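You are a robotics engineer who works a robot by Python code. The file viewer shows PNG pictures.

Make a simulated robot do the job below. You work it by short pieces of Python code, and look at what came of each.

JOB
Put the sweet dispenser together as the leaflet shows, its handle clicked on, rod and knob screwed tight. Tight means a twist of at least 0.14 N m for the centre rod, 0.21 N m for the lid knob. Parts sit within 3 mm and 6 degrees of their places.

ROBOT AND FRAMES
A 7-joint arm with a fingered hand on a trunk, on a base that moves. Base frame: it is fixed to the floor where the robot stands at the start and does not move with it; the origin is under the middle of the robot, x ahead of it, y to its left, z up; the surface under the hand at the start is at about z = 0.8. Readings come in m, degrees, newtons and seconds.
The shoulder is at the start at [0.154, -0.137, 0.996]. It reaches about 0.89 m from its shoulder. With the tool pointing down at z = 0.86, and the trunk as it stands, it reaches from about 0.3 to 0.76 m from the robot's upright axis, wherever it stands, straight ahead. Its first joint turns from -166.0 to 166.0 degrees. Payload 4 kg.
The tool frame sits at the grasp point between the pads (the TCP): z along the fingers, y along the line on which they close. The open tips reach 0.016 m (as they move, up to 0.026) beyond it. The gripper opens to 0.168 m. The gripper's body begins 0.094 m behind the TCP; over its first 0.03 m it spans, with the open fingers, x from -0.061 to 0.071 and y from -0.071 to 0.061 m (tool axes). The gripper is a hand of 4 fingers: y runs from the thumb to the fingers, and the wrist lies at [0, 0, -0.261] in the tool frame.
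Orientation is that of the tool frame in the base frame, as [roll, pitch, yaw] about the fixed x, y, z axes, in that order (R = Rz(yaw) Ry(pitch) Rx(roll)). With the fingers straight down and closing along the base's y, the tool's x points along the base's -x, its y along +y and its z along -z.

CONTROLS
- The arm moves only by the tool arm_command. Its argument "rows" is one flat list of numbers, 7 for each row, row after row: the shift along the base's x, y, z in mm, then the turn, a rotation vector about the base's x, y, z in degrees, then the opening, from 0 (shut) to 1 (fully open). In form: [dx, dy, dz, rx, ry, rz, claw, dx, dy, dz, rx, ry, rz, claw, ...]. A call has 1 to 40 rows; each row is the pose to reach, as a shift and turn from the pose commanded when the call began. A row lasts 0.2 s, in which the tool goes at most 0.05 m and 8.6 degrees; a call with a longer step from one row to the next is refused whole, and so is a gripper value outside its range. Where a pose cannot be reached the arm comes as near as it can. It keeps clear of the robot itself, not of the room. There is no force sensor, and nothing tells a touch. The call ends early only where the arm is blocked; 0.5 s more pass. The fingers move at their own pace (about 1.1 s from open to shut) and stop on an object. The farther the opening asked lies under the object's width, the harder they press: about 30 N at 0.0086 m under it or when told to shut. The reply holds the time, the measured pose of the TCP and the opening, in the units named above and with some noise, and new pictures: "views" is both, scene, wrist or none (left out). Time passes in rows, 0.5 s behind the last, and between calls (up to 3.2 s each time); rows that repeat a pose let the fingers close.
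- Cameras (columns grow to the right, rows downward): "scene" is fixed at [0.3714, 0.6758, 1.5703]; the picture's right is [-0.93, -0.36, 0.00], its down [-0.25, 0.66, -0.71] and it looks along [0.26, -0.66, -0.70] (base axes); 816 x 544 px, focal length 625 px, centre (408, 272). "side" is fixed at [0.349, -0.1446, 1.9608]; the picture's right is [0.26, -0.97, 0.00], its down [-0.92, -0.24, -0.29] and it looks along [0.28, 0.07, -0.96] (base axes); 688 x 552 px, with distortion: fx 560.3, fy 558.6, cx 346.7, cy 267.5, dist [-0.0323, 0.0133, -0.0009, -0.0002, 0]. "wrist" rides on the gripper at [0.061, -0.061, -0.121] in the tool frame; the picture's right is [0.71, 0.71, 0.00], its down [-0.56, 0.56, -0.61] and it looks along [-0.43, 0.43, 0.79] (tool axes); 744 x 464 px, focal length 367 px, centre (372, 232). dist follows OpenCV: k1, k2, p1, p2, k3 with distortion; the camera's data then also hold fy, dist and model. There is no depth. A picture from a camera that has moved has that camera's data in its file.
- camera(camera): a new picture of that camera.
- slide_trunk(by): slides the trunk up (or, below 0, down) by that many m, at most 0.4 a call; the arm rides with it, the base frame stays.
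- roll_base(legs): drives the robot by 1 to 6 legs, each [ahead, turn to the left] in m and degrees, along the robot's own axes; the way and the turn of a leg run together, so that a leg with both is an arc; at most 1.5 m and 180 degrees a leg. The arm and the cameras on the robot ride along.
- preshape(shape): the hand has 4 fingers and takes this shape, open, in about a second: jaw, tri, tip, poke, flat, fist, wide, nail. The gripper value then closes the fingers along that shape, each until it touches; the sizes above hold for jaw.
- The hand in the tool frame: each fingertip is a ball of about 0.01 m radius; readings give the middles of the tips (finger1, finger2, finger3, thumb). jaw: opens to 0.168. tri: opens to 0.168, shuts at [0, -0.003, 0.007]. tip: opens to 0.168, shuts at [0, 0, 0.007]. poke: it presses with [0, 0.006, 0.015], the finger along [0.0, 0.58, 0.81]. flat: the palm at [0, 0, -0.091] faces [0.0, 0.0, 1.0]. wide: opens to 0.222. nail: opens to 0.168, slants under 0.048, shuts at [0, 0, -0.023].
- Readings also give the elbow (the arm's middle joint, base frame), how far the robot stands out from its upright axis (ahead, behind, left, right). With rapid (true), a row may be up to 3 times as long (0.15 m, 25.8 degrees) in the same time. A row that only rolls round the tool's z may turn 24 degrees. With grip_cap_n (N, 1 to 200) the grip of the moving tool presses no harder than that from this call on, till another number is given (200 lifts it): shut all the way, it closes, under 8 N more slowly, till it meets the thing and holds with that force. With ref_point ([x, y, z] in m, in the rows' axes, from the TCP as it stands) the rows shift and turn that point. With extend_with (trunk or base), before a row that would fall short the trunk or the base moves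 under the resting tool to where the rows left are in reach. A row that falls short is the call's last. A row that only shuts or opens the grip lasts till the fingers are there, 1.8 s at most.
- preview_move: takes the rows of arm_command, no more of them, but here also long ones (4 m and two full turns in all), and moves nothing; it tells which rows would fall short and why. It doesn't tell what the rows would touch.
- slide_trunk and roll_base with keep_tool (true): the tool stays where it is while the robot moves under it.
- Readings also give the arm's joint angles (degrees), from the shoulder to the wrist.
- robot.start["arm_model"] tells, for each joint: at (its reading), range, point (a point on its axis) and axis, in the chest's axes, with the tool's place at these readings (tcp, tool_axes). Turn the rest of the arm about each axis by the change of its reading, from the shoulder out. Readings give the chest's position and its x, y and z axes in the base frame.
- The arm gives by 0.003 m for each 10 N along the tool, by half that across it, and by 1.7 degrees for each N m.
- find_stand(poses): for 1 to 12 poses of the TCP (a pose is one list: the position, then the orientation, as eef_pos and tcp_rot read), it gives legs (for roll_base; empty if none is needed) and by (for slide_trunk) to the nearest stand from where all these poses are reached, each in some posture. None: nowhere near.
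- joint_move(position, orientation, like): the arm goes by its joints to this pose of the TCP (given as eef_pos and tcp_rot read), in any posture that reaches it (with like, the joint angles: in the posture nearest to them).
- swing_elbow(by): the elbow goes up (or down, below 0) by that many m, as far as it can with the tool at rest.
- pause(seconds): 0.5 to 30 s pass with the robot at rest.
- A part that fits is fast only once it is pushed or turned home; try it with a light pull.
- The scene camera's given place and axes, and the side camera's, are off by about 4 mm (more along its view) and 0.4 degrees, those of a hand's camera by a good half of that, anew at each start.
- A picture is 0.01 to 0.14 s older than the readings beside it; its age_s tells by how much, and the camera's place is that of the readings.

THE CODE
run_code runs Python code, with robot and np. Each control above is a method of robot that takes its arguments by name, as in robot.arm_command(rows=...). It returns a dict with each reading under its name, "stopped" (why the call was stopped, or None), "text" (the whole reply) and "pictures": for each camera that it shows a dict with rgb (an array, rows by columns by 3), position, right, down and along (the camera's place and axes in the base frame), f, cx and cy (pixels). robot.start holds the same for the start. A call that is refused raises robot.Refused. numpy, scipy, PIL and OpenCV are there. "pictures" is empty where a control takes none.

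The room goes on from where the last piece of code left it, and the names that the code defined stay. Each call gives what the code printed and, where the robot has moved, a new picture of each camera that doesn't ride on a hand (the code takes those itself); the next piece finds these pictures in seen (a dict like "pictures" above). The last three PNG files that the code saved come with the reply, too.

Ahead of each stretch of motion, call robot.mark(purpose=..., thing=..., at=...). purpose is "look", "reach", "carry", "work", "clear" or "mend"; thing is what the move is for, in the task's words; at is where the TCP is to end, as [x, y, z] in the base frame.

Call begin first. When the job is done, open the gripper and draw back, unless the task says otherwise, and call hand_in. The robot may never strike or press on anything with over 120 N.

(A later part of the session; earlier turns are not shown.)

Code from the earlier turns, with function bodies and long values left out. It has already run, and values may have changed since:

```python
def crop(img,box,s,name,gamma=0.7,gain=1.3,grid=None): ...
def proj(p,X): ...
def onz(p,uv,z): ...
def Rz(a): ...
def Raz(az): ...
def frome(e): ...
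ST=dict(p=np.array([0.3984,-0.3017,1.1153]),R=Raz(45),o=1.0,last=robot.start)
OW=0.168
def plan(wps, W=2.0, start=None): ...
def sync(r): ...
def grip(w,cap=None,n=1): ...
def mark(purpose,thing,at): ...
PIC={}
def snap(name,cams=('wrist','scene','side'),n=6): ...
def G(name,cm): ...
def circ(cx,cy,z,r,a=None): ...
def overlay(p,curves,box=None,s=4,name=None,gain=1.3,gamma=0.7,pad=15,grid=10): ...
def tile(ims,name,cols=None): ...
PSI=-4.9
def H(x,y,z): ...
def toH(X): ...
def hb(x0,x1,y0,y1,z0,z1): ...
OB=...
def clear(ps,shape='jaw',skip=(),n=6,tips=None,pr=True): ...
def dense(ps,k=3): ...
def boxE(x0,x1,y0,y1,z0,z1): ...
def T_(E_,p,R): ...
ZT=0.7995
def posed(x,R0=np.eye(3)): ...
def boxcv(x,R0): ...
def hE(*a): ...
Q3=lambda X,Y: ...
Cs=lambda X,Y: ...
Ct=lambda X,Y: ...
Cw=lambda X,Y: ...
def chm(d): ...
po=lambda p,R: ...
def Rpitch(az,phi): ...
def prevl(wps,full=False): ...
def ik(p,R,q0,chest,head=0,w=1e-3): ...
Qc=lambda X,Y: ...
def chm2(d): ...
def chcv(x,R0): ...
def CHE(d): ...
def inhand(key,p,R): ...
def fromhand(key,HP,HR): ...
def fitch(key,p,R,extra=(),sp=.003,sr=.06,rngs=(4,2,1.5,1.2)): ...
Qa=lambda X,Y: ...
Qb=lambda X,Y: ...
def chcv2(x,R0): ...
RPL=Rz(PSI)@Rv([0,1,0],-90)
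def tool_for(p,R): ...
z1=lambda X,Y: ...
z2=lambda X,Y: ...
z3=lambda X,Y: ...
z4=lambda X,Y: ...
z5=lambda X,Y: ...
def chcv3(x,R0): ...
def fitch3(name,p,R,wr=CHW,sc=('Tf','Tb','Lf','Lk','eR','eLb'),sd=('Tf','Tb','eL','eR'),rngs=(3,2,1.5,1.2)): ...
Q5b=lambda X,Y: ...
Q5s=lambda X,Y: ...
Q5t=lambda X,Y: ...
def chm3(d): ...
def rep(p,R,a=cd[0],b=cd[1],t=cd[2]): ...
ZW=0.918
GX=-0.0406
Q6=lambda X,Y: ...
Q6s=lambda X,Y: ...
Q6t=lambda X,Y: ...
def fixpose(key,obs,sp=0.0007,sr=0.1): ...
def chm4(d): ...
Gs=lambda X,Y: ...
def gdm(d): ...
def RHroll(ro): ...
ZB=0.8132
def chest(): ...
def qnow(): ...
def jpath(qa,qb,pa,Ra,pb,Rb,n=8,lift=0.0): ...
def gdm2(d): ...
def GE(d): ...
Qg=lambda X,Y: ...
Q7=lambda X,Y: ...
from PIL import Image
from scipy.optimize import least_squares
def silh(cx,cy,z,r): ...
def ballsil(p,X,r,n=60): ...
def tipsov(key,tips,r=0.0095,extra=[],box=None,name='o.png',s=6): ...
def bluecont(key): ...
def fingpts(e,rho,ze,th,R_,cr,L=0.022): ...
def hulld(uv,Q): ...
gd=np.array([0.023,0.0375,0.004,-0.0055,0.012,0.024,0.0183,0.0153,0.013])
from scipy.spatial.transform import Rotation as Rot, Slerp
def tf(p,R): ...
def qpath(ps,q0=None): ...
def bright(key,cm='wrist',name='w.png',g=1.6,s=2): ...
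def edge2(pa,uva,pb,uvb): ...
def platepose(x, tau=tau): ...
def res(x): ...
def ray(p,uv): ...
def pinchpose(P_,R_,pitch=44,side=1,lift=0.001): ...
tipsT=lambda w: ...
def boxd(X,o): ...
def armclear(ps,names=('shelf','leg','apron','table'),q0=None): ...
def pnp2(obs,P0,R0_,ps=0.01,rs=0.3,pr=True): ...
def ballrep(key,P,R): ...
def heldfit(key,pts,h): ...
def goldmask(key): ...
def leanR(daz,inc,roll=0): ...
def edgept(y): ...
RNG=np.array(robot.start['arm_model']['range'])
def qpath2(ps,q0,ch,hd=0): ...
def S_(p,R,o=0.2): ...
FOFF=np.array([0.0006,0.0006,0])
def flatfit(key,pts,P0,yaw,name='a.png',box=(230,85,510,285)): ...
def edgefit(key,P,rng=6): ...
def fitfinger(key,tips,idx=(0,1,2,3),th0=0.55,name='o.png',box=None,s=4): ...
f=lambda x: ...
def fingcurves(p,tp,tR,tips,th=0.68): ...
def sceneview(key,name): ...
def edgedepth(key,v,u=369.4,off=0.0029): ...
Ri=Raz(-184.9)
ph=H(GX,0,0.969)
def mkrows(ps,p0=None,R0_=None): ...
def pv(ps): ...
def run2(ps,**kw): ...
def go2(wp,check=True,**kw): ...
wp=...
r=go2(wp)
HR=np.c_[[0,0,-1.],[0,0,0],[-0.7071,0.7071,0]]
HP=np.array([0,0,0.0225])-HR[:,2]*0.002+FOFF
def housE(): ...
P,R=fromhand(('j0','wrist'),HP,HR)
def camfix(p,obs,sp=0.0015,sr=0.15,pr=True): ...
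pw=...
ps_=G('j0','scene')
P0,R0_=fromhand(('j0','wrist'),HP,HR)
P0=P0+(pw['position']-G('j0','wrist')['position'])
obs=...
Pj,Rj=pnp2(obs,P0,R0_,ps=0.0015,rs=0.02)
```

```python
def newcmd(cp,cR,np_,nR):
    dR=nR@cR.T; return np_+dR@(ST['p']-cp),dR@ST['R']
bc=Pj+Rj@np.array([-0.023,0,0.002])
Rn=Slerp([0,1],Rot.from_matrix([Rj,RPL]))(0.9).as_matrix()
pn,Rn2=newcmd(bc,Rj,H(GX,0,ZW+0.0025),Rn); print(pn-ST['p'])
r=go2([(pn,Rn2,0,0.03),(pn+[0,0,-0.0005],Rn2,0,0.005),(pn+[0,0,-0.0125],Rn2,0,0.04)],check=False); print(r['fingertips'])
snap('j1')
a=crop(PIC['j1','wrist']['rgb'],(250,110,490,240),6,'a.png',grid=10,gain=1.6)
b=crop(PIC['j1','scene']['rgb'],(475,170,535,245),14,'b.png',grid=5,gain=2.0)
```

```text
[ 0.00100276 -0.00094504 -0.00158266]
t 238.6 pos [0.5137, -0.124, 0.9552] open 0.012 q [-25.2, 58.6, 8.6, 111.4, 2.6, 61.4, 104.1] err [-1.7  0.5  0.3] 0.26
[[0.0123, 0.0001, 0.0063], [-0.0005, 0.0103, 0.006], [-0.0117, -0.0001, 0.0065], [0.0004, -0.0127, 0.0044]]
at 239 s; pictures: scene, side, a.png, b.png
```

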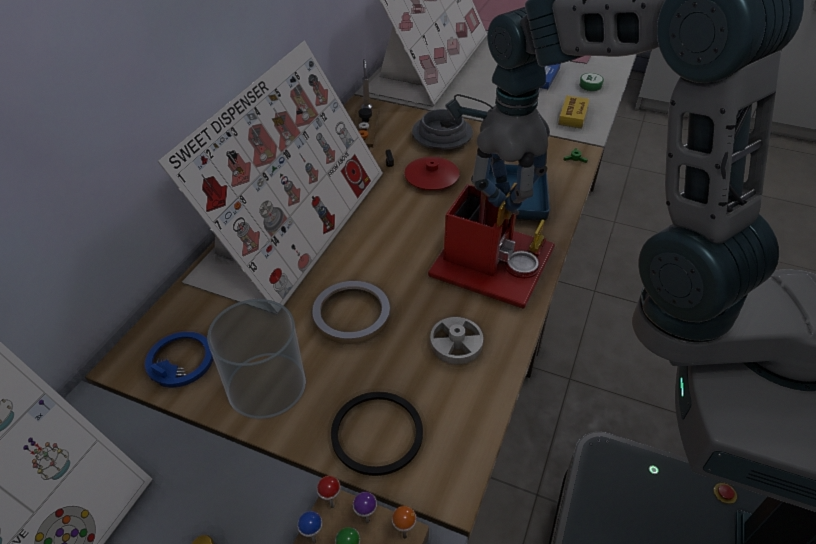

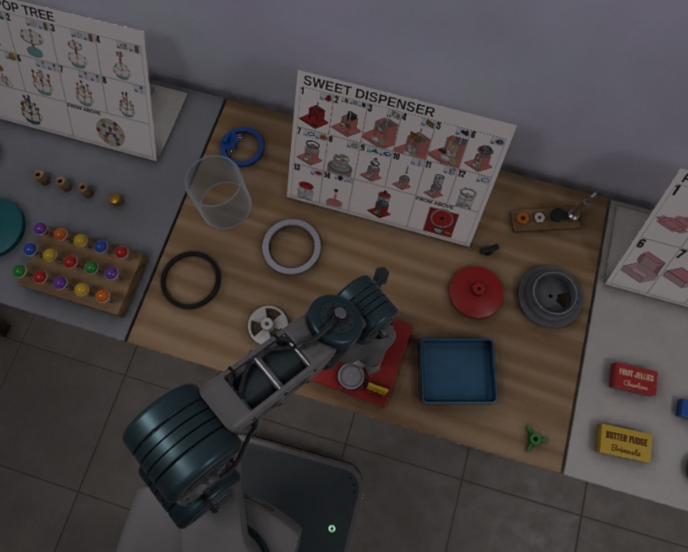

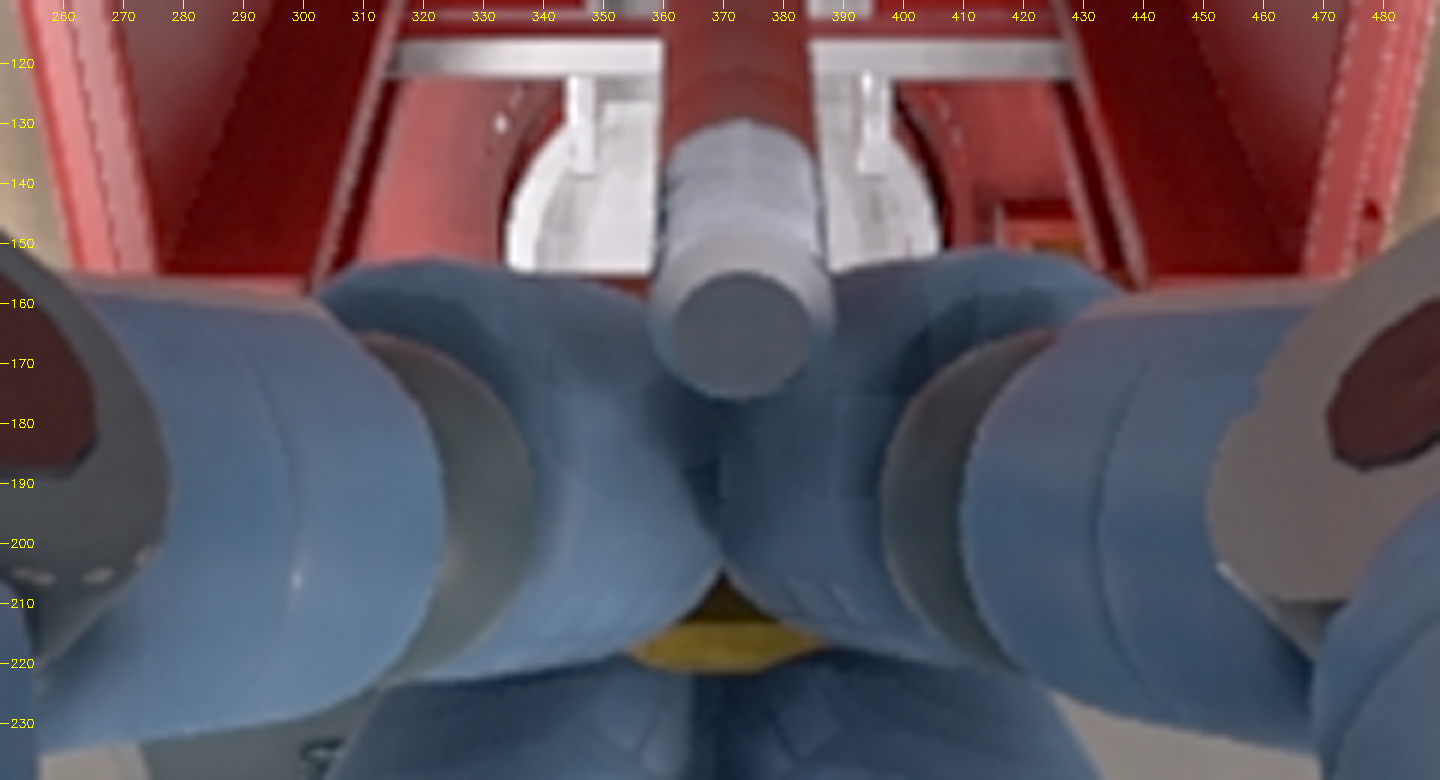

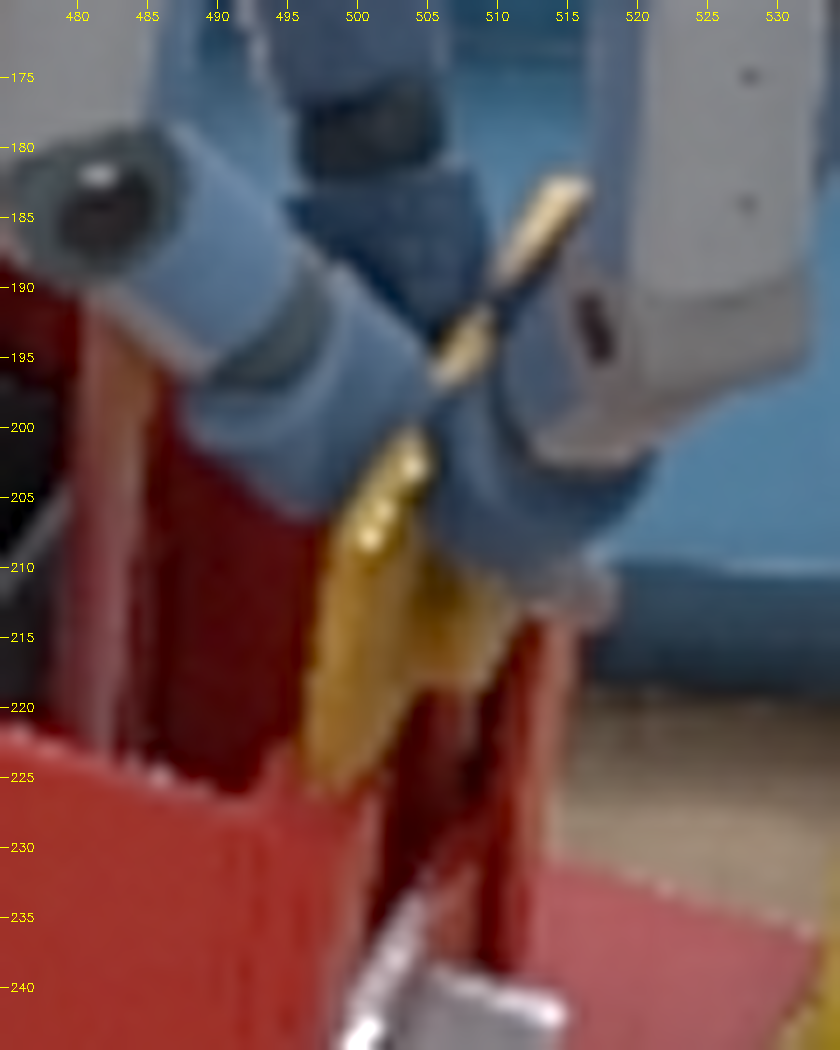

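```python
p1_=ST['p'].copy(); R1_=ST['R'].copy()
pe_=p1_+[0,0,-0.0482]
r=go2([(p1_+[0,0,-0.04],R1_,0,0.13),(pe_,R1_,0,0.06)],check=False); print(r['fingertips'])
snap('j2')
mark('clear','coin plate',[0.513,-0.124,1.02])
clear([(pe_,R1_,0.018/OW)])
r=grip(0.018)
r=go2([(pe_+[0,0,0.03],R1_,0.018,0.25),(np.array([0.505,-0.124,1.015]),R1_,0.018,0.5)],check=False)
snap('j3')
Pf=H(GX+0.002,0,0.8826)
overlay(G('j3','scene'),T_(GE(gd),Pf,RPL)+housE(),box=(475,190,535,265),s=14,name='b.png',grid=5,gain=2)
bright('j3')
```

```text
t 241.7 pos [0.5141, -0.1236, 0.907] open 0.0119 q [-25.5, 59.1, 13.8, 115.5, 2.0, 52.3, 104.6] err [-1.3  0.9  0.3] 0.26
[[0.0123, 0.0001, 0.0063], [0.0, 0.0121, 0.0052], [-0.0117, -0.0001, 0.0065], [0.0004, -0.0127, 0.0044]]
clear: pr 5.3(r0,f1), pl 6.2(r0,f2), wr 6.8(r0,f0), wl 8.3(r0,f3), spindle 11.6(r0,f3), box 22.5(r0,f3)
t 242.9 pos [0.5142, -0.1236, 0.907] rot [178.4, 1.0, -50.1] open 0.0179 q [-25.5, 59.1, 13.8, 115.5, 2.0, 52.2, 104.6] stopped None err mm [-1.2  0.9  0.3] deg 0.32
tips [[0.0163, 0.0005, 0.0058], [-0.0003, 0.0155, 0.0044], [-0.0153, -0.0002, 0.0062], [-0.0012, -0.0146, 0.0051]]
t 245.1 pos [0.5048, -0.1247, 1.0168] open 0.018 q [-23.5, 57.0, 2.1, 106.7, 4.1, 72.7, 102.3] err [-0.2 -0.7  1.8] 0.32
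at 245 s; pictures: scene, side, b.png, w.png
```

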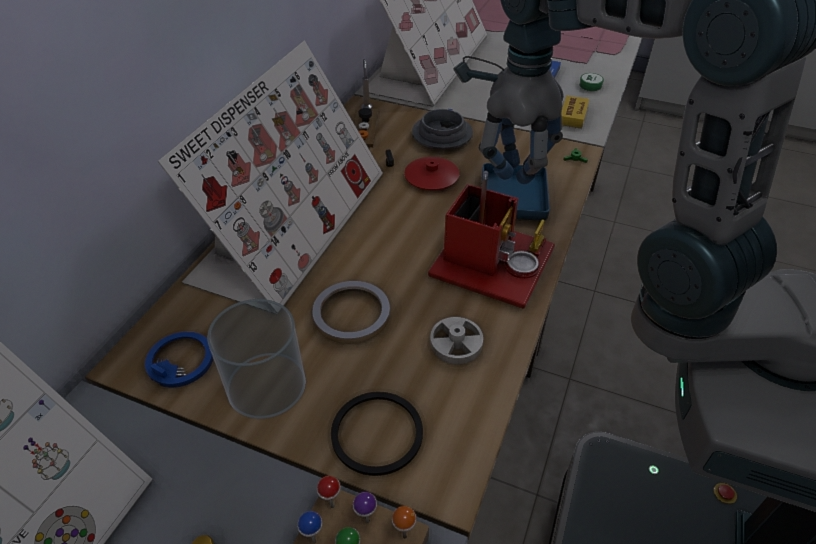

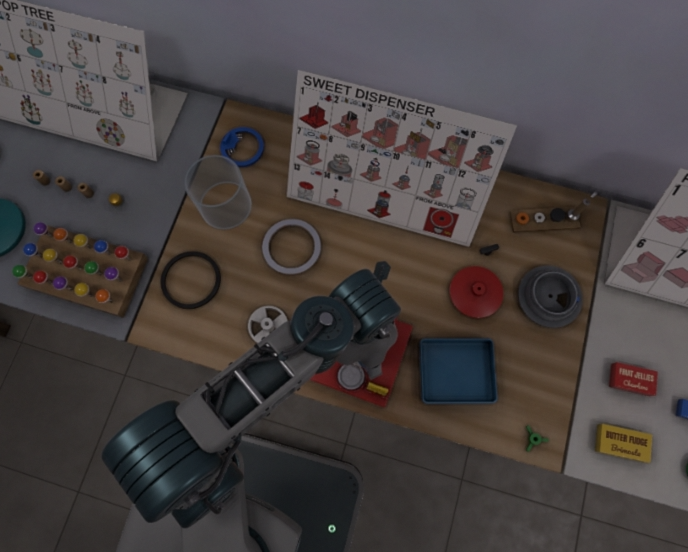

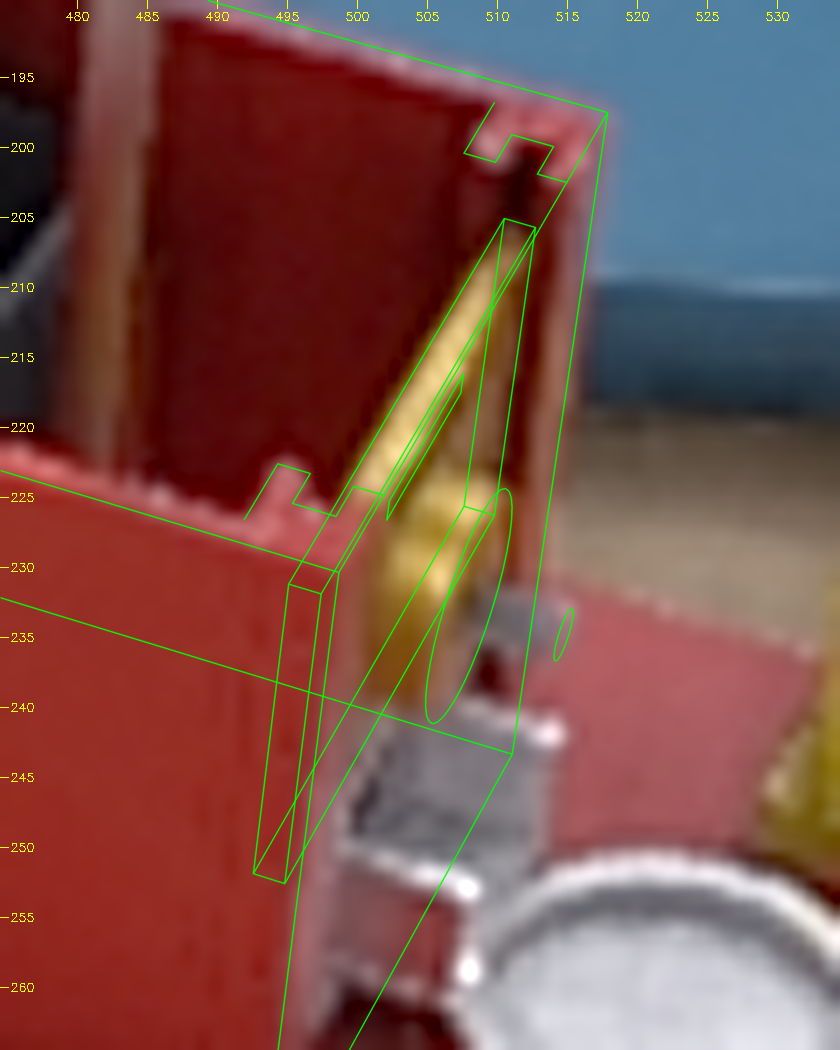

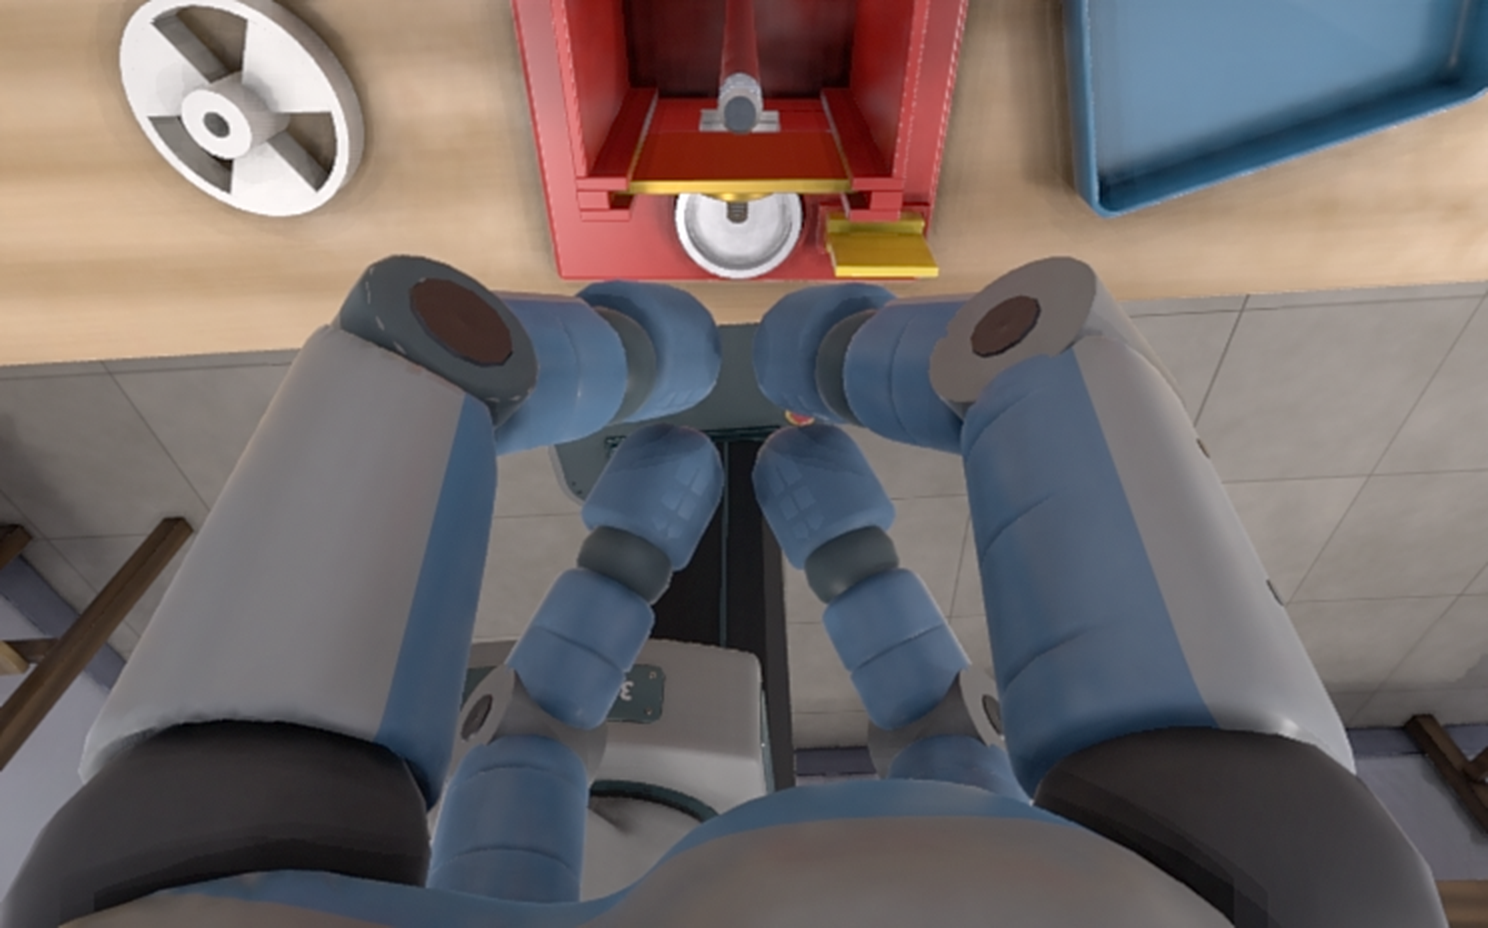

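```python
OB['goldp']=hb(GX-0.002,GX+0.002,-0.0375,0.0375,0.8596,0.9056) if isinstance(hb(0,1,0,1,0,1),tuple) else None
OB['boss']=hb(GX-0.010,GX-0.002,-0.015,0.015,0.862,0.892)
Xh=np.array([0.81,-0.345,0.815]); ims=[]
for k in PIC:
    if k[1]!='wrist': continue
    try: p=G(*k)
    except Exception: continue
    d=Xh-p['position']
    if d@p['along']>0.05:
        uv=proj(p,Xh[None])[0]
        if 10<uv[0]<734 and 10<uv[1]<400: print(k,np.round(uv),round(np.linalg.norm(d),2))
snap('k0',cams=('scene','side'),n=12)
for cm in ('scene','side'):
    uv=proj(G('k0',cm),Xh[None])[0].astype(int); ims.append(crop(PIC['k0',cm]['rgb'],(uv[0]-16,uv[1]-16,uv[0]+16,uv[1]+16),22,'a.png',grid=4,gain=2.0,gamma=0.6))
tile(ims,'a.png')
```

```text
('start', 'wrist') [151. 241.] 0.63
('dish', 'wrist') [396. 376.] 0.43
('dish2', 'wrist') [395. 379.] 0.43
('dish7', 'wrist') [ 26. 314.] 0.52
('leafR', 'wrist') [168.  40.] 0.37
('box1', 'wrist') [186. 265.] 0.34
('box2', 'wrist') [171. 300.] 0.32
('box3', 'wrist') [585. 255.] 0.49
('box4', 'wrist') [628. 304.] 0.44
('box5', 'wrist') [627. 303.] 0.44
('ch3', 'wrist') [297. 286.] 0.51
('ch4', 'wrist') [468. 363.] 0.66
('ch5', 'wrist') [543. 131.] 0.54
('ch6', 'wrist') [529. 114.] 0.54
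('ch7', 'wrist') [532. 107.] 0.53
('ch8', 'wrist') [535.  66.] 0.51
('ch9', 'wrist') [524.  63.] 0.54
('g5', 'wrist') [180.  81.] 0.53
at 245 s; pictures: a.png
```

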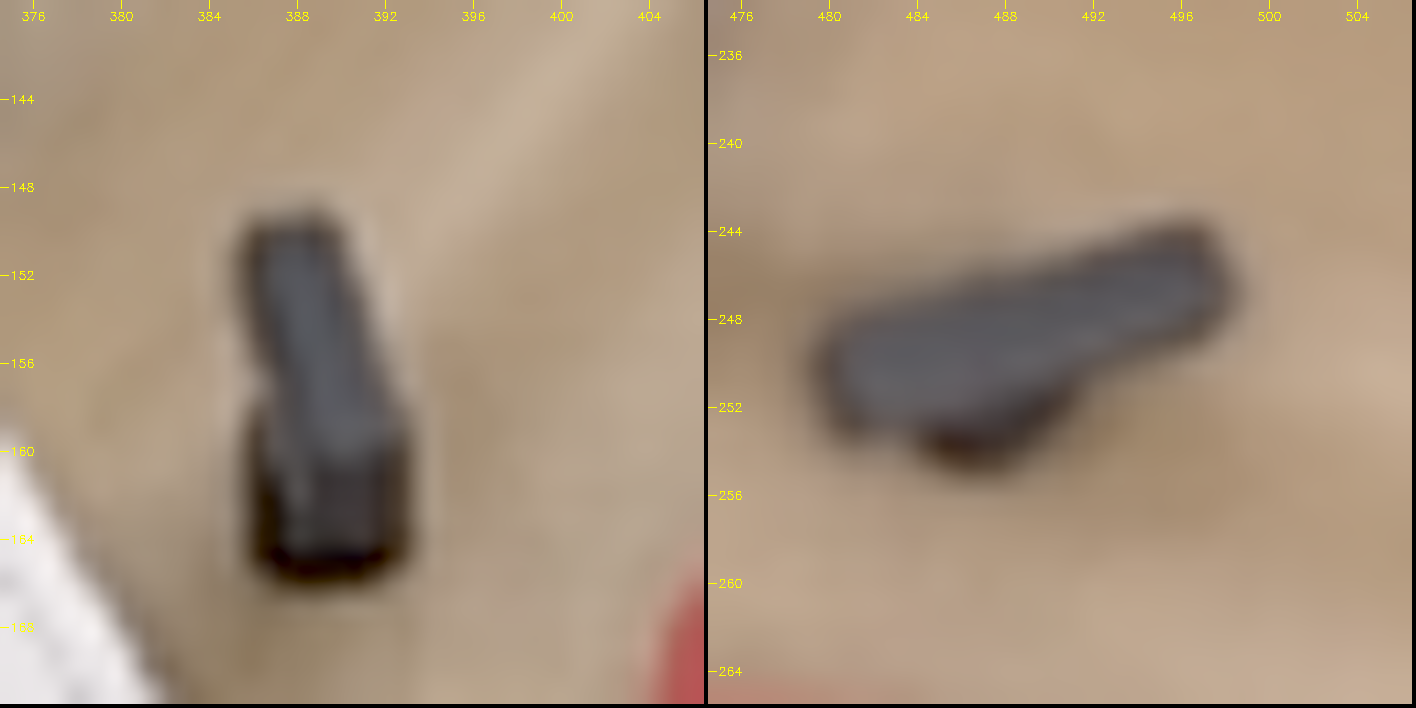

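```python
ims=[]
for k in ('start','leafR','box1','box2','box3','ch5','ch8','ch3'):
    uv=proj(G(k,'wrist'),Xh[None])[0].astype(int); ims.append(crop(PIC[k,'wrist']['rgb'],(uv[0]-28,max(0,uv[1]-24),uv[0]+28,max(0,uv[1]-24)+48),7,'a.png',grid=10,gain=1.8,gamma=0.6))
tile(ims,'a.png',cols=4)
print([k for k in PIC if 'leaf' in k[0]])
# leaflet step 5, rectified from the best hand picture
for k in [k for k in PIC if 'leaf' in k[0] and k[1]=='wrist']:
    Image.fromarray(np.clip(PIC[k]['rgb']*1.3,0,255).astype(np.uint8)).rotate(180).resize((1488,928),Image.LANCZOS).save('L_'+k[0]+'.png')
```

```text
[('leafL', 'wrist'), ('leafL', 'scene'), ('leafL', 'side'), ('leafR', 'wrist'), ('leafR', 'scene'), ('leafR', 'side')]
at 245 s; pictures: a.png, L_leafL.png, L_leafR.png
```

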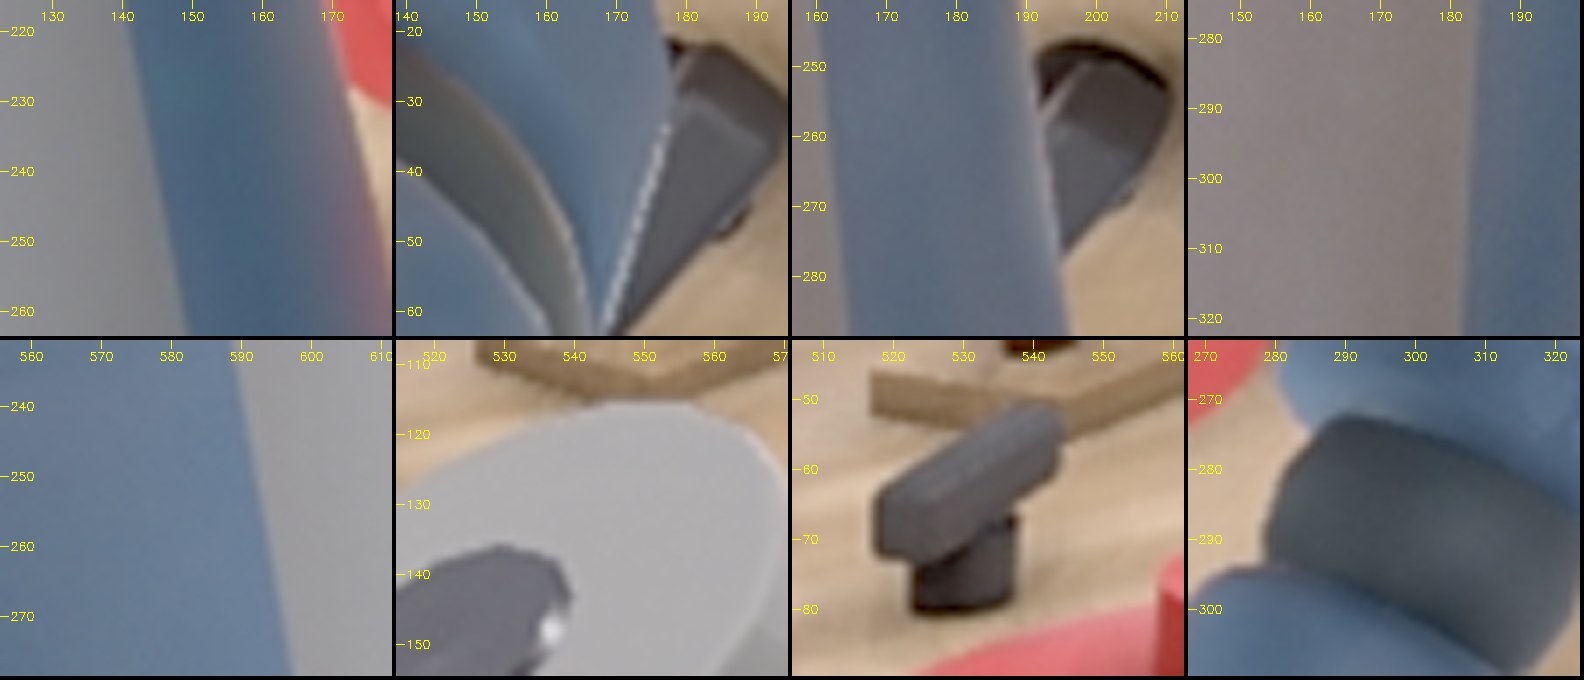

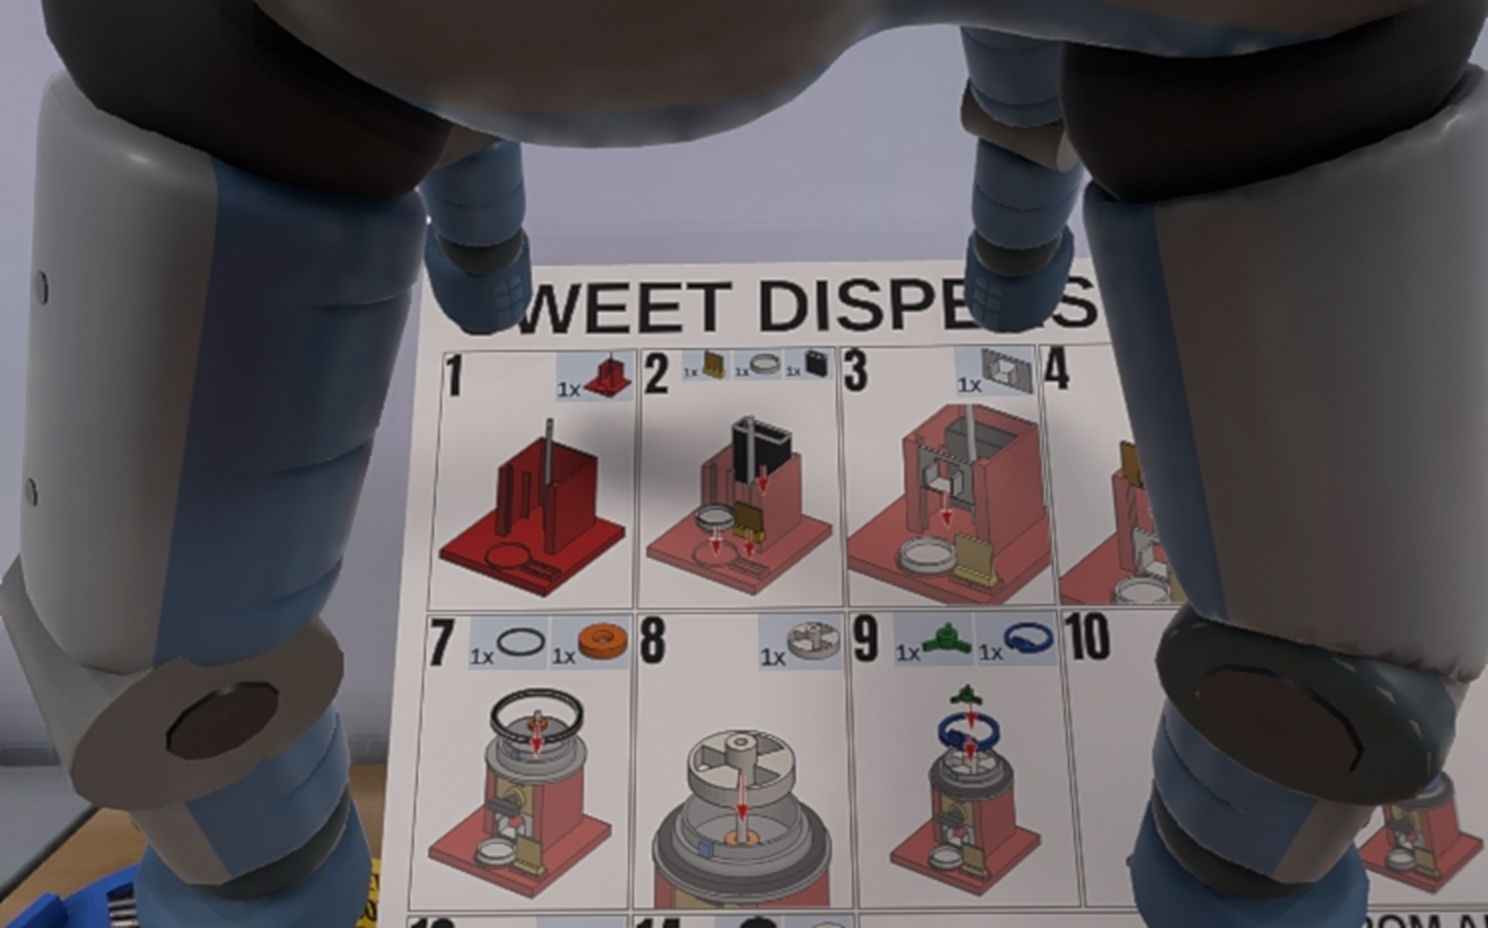

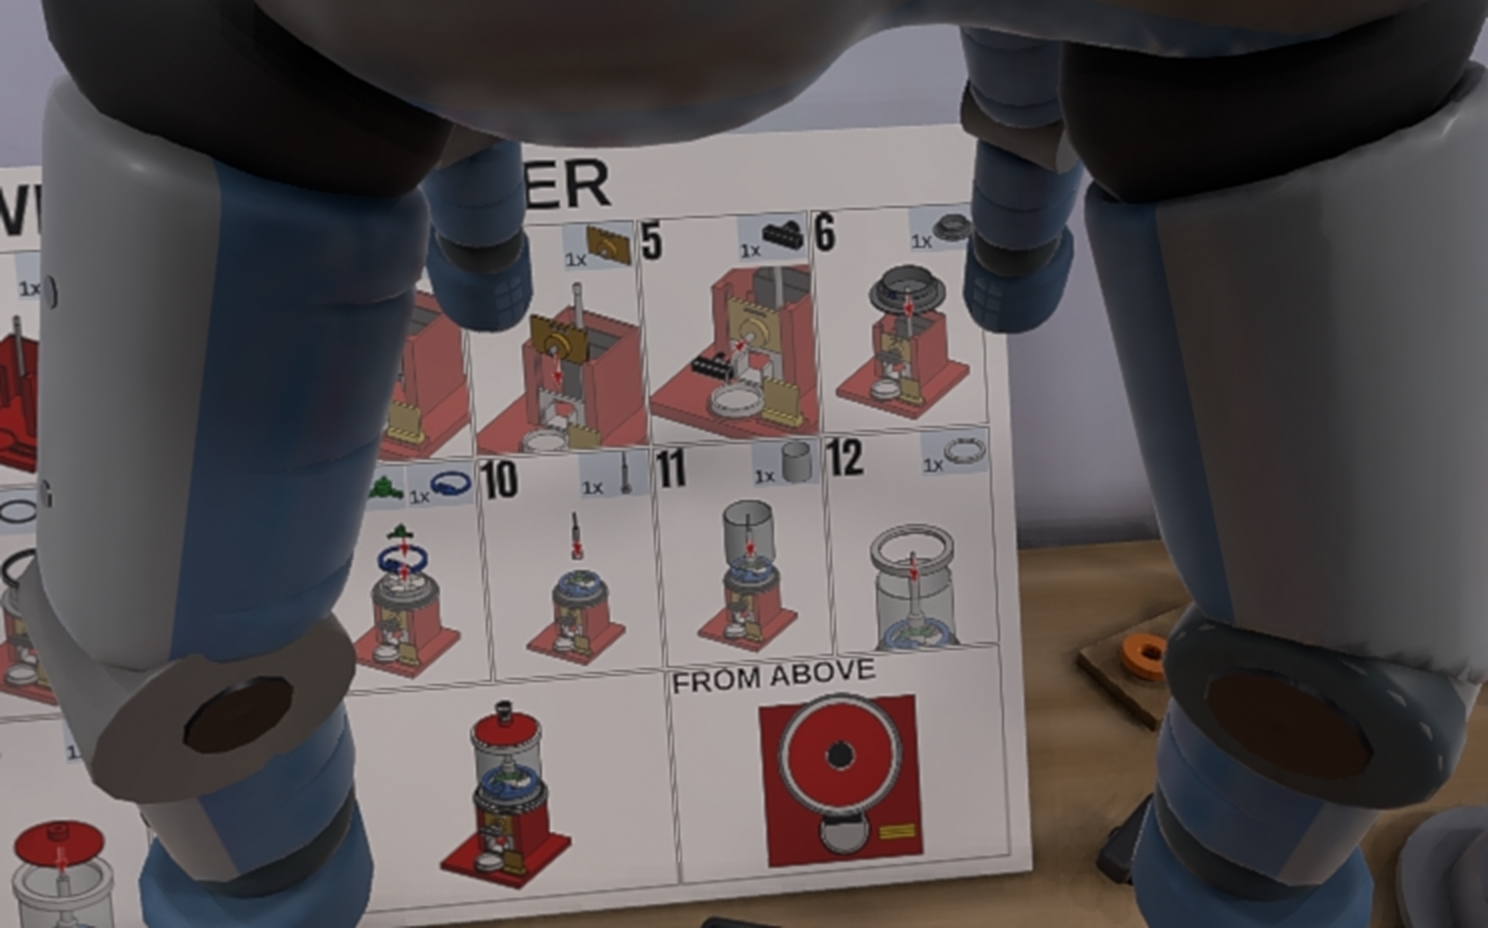

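```python
def handE(d):
    L,W,T,Ht,r_=d
    return boxE(-W/2,W/2,-L/2,L/2,Ht-T,Ht)+[circ(0,0,0,r_),circ(0,0,Ht-T,r_)]
pd_=G('k0','side'); ps_=G('k0','scene'); pc8=G('ch8','wrist')
cs=np.array([onz(pd_,uv,0.826) for uv in ((479.3,248.2),(497.6,243.4),(499,248.2),(480.8,253.2))]); print(np.round(cs,4)); hc=cs.mean(0); v=cs[1]+cs[2]-cs[0]-cs[3]; baz=np.degrees(np.arctan2(v[1],v[0])); print(hc,baz,np.linalg.norm(v)/2)
hd_=np.array([0.042,0.011,0.011,0.027,0.009]); hP=np.array([hc[0],hc[1],ZT]); hR=Rz(baz+90)
ims=[overlay(p,T_(handE(hd_),hP,hR),s=s_,name='a.png',pad=8,gain=1.8,grid=5) for p,s_ in ((ps_,18),(pd_,18),(pc8,12))]; tile(ims,'a.png')
print(OB['leaf'],OB['lid'],OB['rod'])
```

```text
[[ 0.8048 -0.3168  0.826 ]
 [ 0.8258 -0.353   0.826 ]
 [ 0.8158 -0.3579  0.826 ]
 [ 0.7945 -0.3221  0.826 ]]
[ 0.81022573 -0.33743382  0.826     ] -59.508701650562514 0.04172914369391918
('box', array([ 0.89156445, -0.09250949,  0.93779325]), array([[-0.02447513, -0.49658143, -0.867645  ],
       [-0.99968998,  0.0161283 ,  0.01896919],
       [-0.00457389, -0.86784028,  0.49682222]]), array([0.211, 0.151, 0.003])) ('cyl', 0.7156, -0.334, 0.8, 0.835, 0.057) ('cyl', 0.936, -0.506, 0.8, 0.943, 0.007)
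at 245 s; pictures: a.png
```

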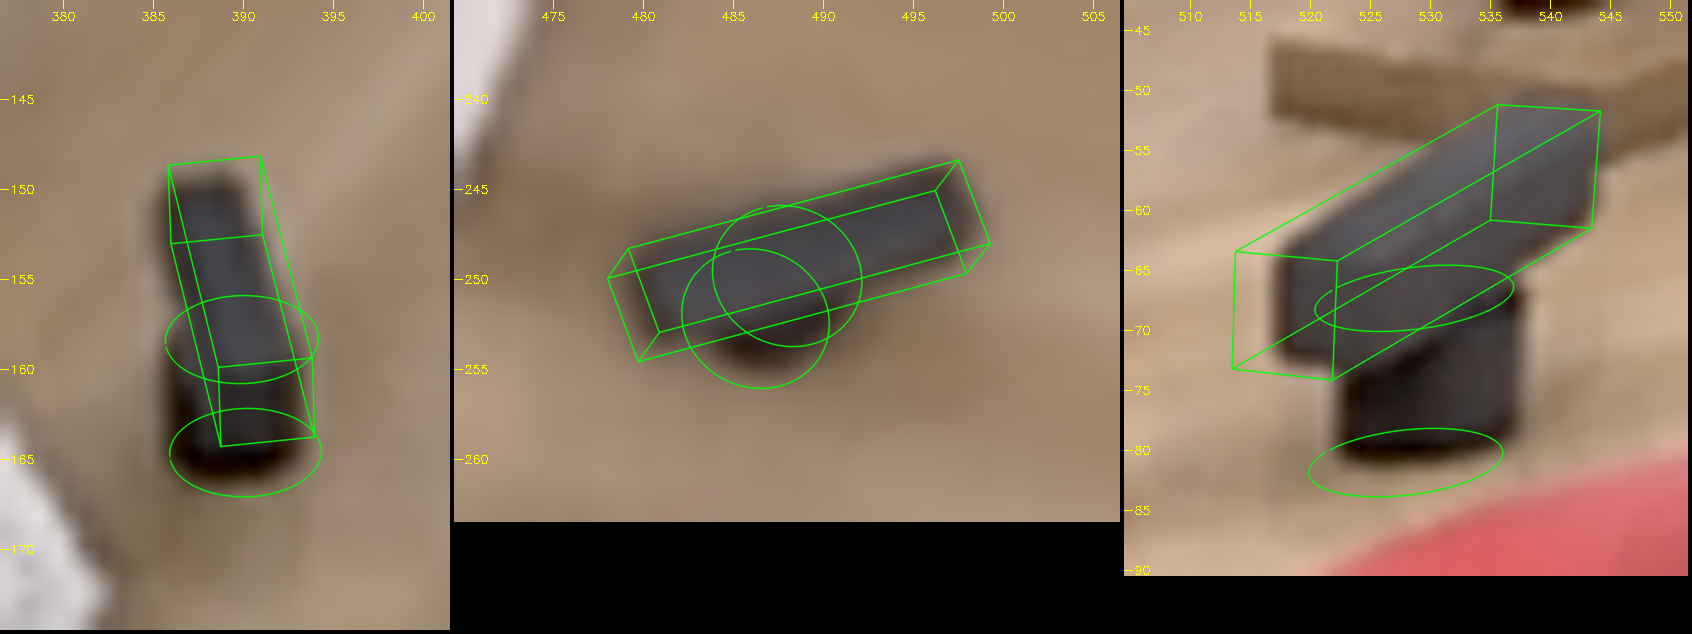

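```python
hd_=np.array([0.040,0.010,0.010,0.025,0.008]); hP=np.array([0.811,-0.337,ZT]); baz=-59.5
Rpk=Raz(baz); bdir=np.array([np.cos(np.radians(baz)),np.sin(np.radians(baz)),0])
ppk=hP-bdir*0.003+[0,0,0.027]
clear([(ppk,Rpk,0.032/OW)]); clear([(ppk+[0,0,0.04],Rpk,0.032/OW)])
Rpu=Rz(PSI if abs(PSI)>1 else np.degrees(PSI))@Rot.from_euler('y',-90,degrees=True).as_matrix()@Raz(-90); print(np.round(Rpu,2))
for dy in (0,0.003,0.006):
  for o_ in (0.016,0.028):
    print(dy,o_,end=' '); clear(dense([(H(-0.12,dy,0.877),Rpu,o_/OW),(H(-0.078,dy,0.877),Rpu,o_/OW)],8),n=4)
print(OB['sign'][1],toH(OB['sign'][1]),OB['sign'][3],OB['dish'])
ch,hd=chest()
qp=ik(ppk,Rpk,np.array([10,20,50,60,0,60,-20.]),ch+[0.12,0,0],hd); print(qp)
for bxs in (-0.10,-0.16,-0.22,-0.28):
    c_=np.array([bxs,0,ch[2]]); st=(np.array([bxs+0.56,-0.16,0.95]),Raz(-80),0.1)
    s2=Slerp([0,1],Rot.from_matrix([st[1],Rpu]))
    psl=plan([(H(-0.15,0,0.90),s2(0.75).as_matrix(),0,0.9),(H(-0.12,0,0.877),Rpu,0,0.9),(H(-0.078,0,0.877),Rpu,0,0.5)],start=S_(*st))
    for seed in ([60,-40,40,90,0,50,30],[15,0,40,90,0,50,20],[-20,45,40,90,0,50,10]):
        Q=qpath2([st]+psl,seed,c_); mar=np.minimum(Q[:,:7]-RNG[:,0],RNG[:,1]-Q[:,:7]).min(); stp=np.abs(np.diff(Q[:,:7],axis=0)).max()
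        print(bxs,'err',round(Q[:,7].max()),'step',round(stp),'margin',round(mar),np.round(Q[0,:7]),np.round(Q[-1,:7]))
```

```text
clear: lid -7.9(r0,f3), leaf -7.5(r0,f0), table 9.8(r0,f0), hopper 32.0(r0,f2), apron 34.3(r0,f0), tray 132.4(r0,f3)
clear: leaf 10.6(r0,f0), lid 17.1(r0,f3), table 49.8(r0,f0), hopper 56.4(r0,f2), apron 74.3(r0,f0), tray 149.2(r0,f3)
[[ 0.06 -0.06  1.  ]
 [ 0.7  -0.7  -0.09]
 [ 0.71  0.71 -0.  ]]
0 0.016 clear: sign 3.2(r15,f2), boss 10.2(r15,f2), spout 10.6(r15,f2), signfoot 12.7(r15,f2)
0 0.028 clear: sign 0.5(r15,f2), spout 7.2(r15,f3), signfoot 9.6(r15,f2), plate 10.4(r15,f2)
0.003 0.016 clear: sign 5.8(r15,f2), boss 10.2(r15,f2), spout 10.6(r15,f2), plate 12.8(r15,f3)
0.003 0.028 clear: sign 3.1(r15,f2), spout 7.2(r15,f2), boss 10.3(r15,f1), plate 10.4(r15,f2)
0.006 0.016 clear: sign 8.6(r15,f2), boss 10.2(r15,f2), spout 10.6(r15,f2), plate 12.8(r15,f2)
0.006 0.028 clear: sign 5.6(r15,f2), spout 7.2(r15,f2), boss 10.3(r15,f2), plate 10.4(r15,f2)
[ 0.4604 -0.1772  0.8365] [-0.08985224 -0.05811245  0.8365    ] [0.0019  0.0198  0.02375] ('cyl', 0.472, -0.1193, 0.8, 0.824, 0.027)
(array([ 15.7,  17.2,  61.6,  51.9,  -0. ,  66.5, -18.8]), 0.0)
-0.1 err 16 step 40 margin 0 [ 54. -51.  22.  94.  -0.  64.  31.] [ 111. -134.   78.   98.   84.  -61.  128.]
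-0.1 err 31 step 42 margin 0 [ 17.   1.  13. 107.  -0.  60.  17.] [   8.   90.   97.  147.  -84.    2. -109.]
-0.1 err 31 step 23 margin 0 [-19.  51.  22.  94.  -0.  64.   3.] [   8.   90.   97.  147.  -84.    2. -109.]
-0.16 err 0 step 19 margin 0 [ 54. -51.  22.  94.  -0.  64.  31.] [ 108. -127.   75.   89.   58.  -61.  100.]
-0.16 err 0 step 36 margin 0 [ 17.   1.  13. 107.  -0.  60.  17.] [ 107. -126.   75.   89.   59.  -61.  100.]
-0.16 err 0 step 19 margin 0 [-19.  51.  22.  94.  -0.  64.   3.] [-64. 122.  79.  90. -82. -37. -32.]
-0.22 err 0 step 16 margin 11 [ 54. -51.  22.  94.  -0.  64.  31.] [  90. -109.   75.   86.   55.  -60.   96.]
-0.22 err 0 step 31 margin 0 [ 17.   1.  13. 107.  -0.  60.  17.] [  83. -104.   76.   90.   64.  -61.  106.]
-0.22 err 0 step 16 margin 0 [-19.  51.  22.  94.  -0.  64.   3.] [-47. 100.  79.  92. -81. -42. -32.]
-0.28 err 0 step 14 margin 22 [ 54. -51.  22.  94.  -0.  64.  31.] [ 73. -90.  75.  84.  49. -60.  90.]
-0.28 err 0 step 16 margin 3 [ 17.   1.  13. 107.  -0.  60.  17.] [ 36. -30.  65. 112. -26. -87.  19.]
-0.28 err 0 step 12 margin 4 [-19.  51.  22.  94.  -0.  64.   3.] [-34.  78.  78.  90. -75. -49. -26.]
at 245 s; pictures: none, as the robot has not moved
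```

```python
o=OB['leaf']; LE=T_(boxE(-o[3][0],o[3][0],-o[3][1],o[3][1],-o[3][2],o[3][2]),o[1],o[2])
ims=[]
for k in (('k0','scene'),('k0','side'),('leafR','wrist'),('ch8','wrist'),('box1','wrist'),('ch9','wrist')):
    p=G(*k); uv=proj(p,np.array([[0.822,-0.30,0.82]]))[0].astype(int); w=22 if k[1]!='wrist' else 44
    ims.append(overlay(p,LE,box=(uv[0]-w,max(0,uv[1]-w),uv[0]+w,max(0,uv[1]-w)+2*w),s=264//w,name='a.png',grid=10))
tile(ims,'a.png',cols=3)
```

```text
at 245 s; pictures: a.png
```

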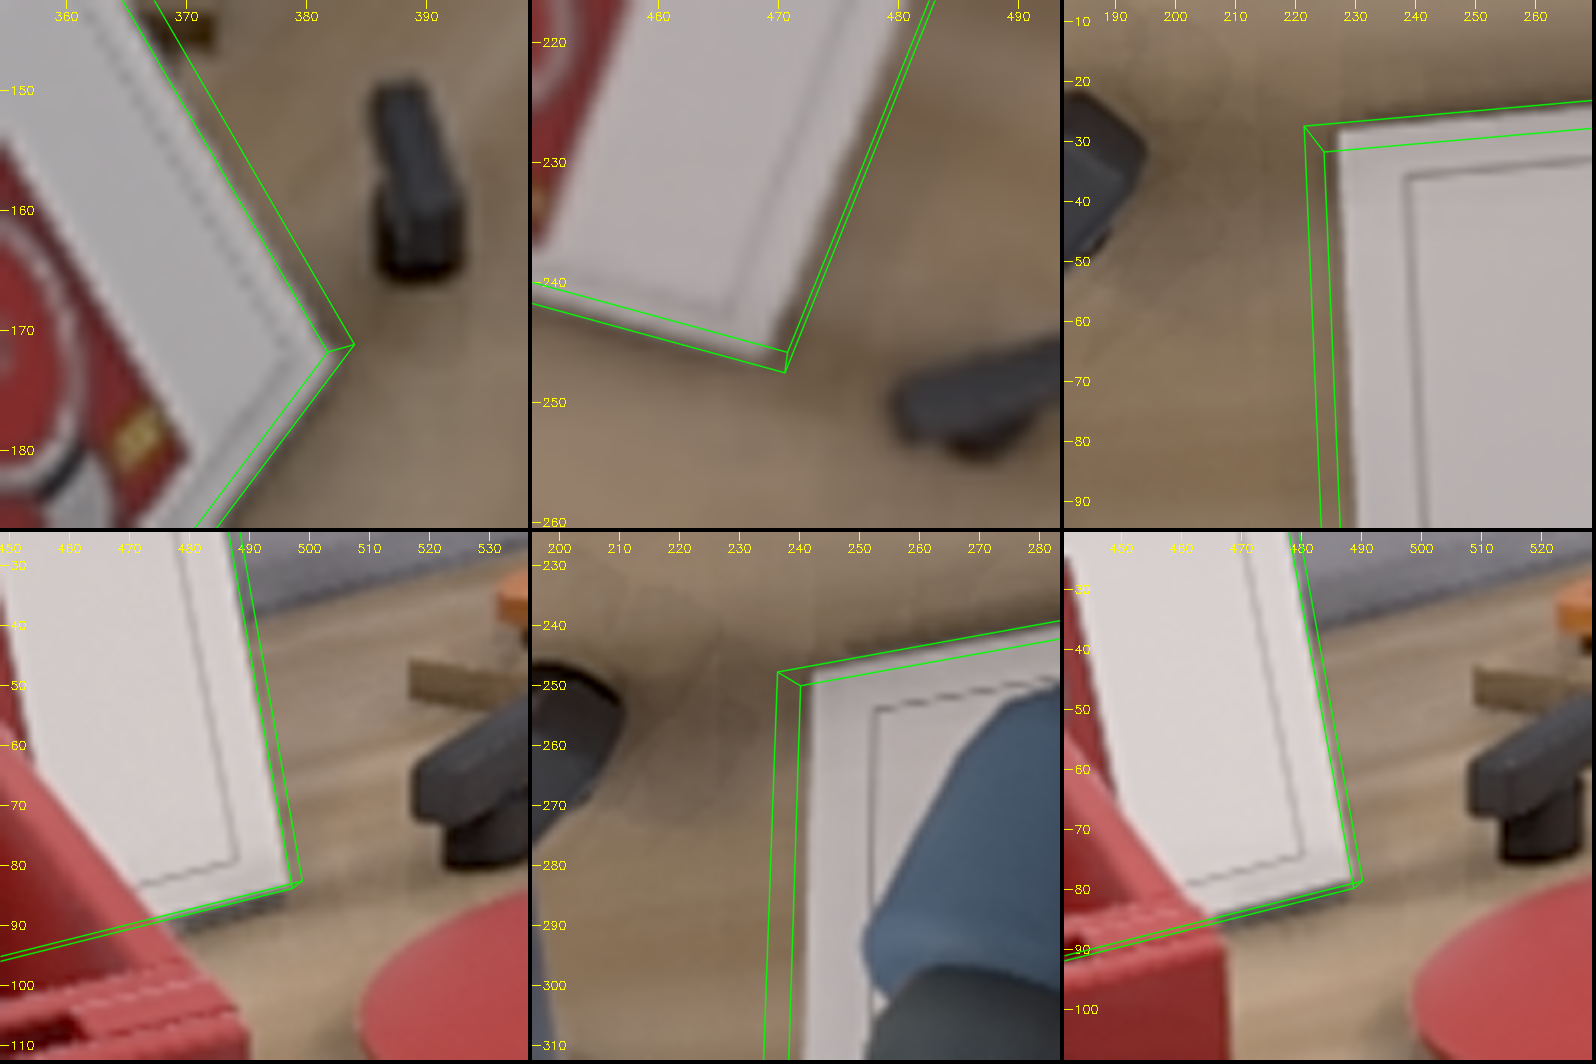

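```python
o=OB['leaf']; OB['leaf']=('box',o[1]-o[2][:,2]*0.0022,o[2],o[3]-[0.002,0,0.0005])
OB['lid']=('cyl',0.7156,-0.334,0.8,0.816,0.057); OB['lidhub']=('cyl',0.7156,-0.334,0.8,0.832,0.03)
OB['rack']=('box',np.array([0.917,-0.452,0.81]),Rz(-71),np.array([0.076,0.026,0.011]))
def pickR(tilt,yaw=0,az=120.5):
    return Rot.from_rotvec(np.radians(tilt)*bdir).as_matrix()@Raz(az+yaw)
for tilt in (0,-6,6):
  for yaw in (0,8):
    for off_ in (0.004,):
        R_=pickR(tilt,yaw); pk=hP+bdir*off_+[0,0,0.020]-R_[:,2]*0.0065
        print(tilt,yaw,off_,np.round(R_[:,2],2),end=' '); clear(dense([(pk-R_[:,2]*0.05,R_,(0.028+yaw*0.0008)/OW),(pk,R_,(0.028+yaw*0.0008)/OW)],10),n=4)
```

```text
0 0 0.004 [ 0.  0. -1.] clear: leaf -2.0(r19,f2), spindle -1.5(r0,f3), lid 4.6(r19,f1), table 9.3(r19,f0)
0 8 0.004 [ 0.  0. -1.] clear: spindle -1.7(r0,f3), leaf -1.7(r19,f2), lid 1.7(r19,f1), table 9.3(r19,f0)
-6 0 0.004 [-0.09 -0.05 -0.99] clear: leaf -5.3(r19,f2), spindle -1.9(r0,f3), lid 6.2(r19,f1), table 7.5(r19,f2)
-6 8 0.004 [-0.09 -0.05 -0.99] clear: leaf -3.4(r19,f2), spindle -2.1(r0,f3), lid 3.9(r19,f1), table 7.0(r19,f3)
6 0 0.004 [ 0.09  0.05 -0.99] clear: spindle -1.1(r0,f3), leaf 0.9(r19,f2), lid 3.2(r19,f1), table 7.5(r19,f0)
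6 8 0.004 [ 0.09  0.05 -0.99] clear: spindle -1.3(r0,f3), lid -0.2(r19,f1), leaf 0.3(r19,f2), table 7.0(r19,f1)
at 245 s; pictures: none, as the robot has not moved
```

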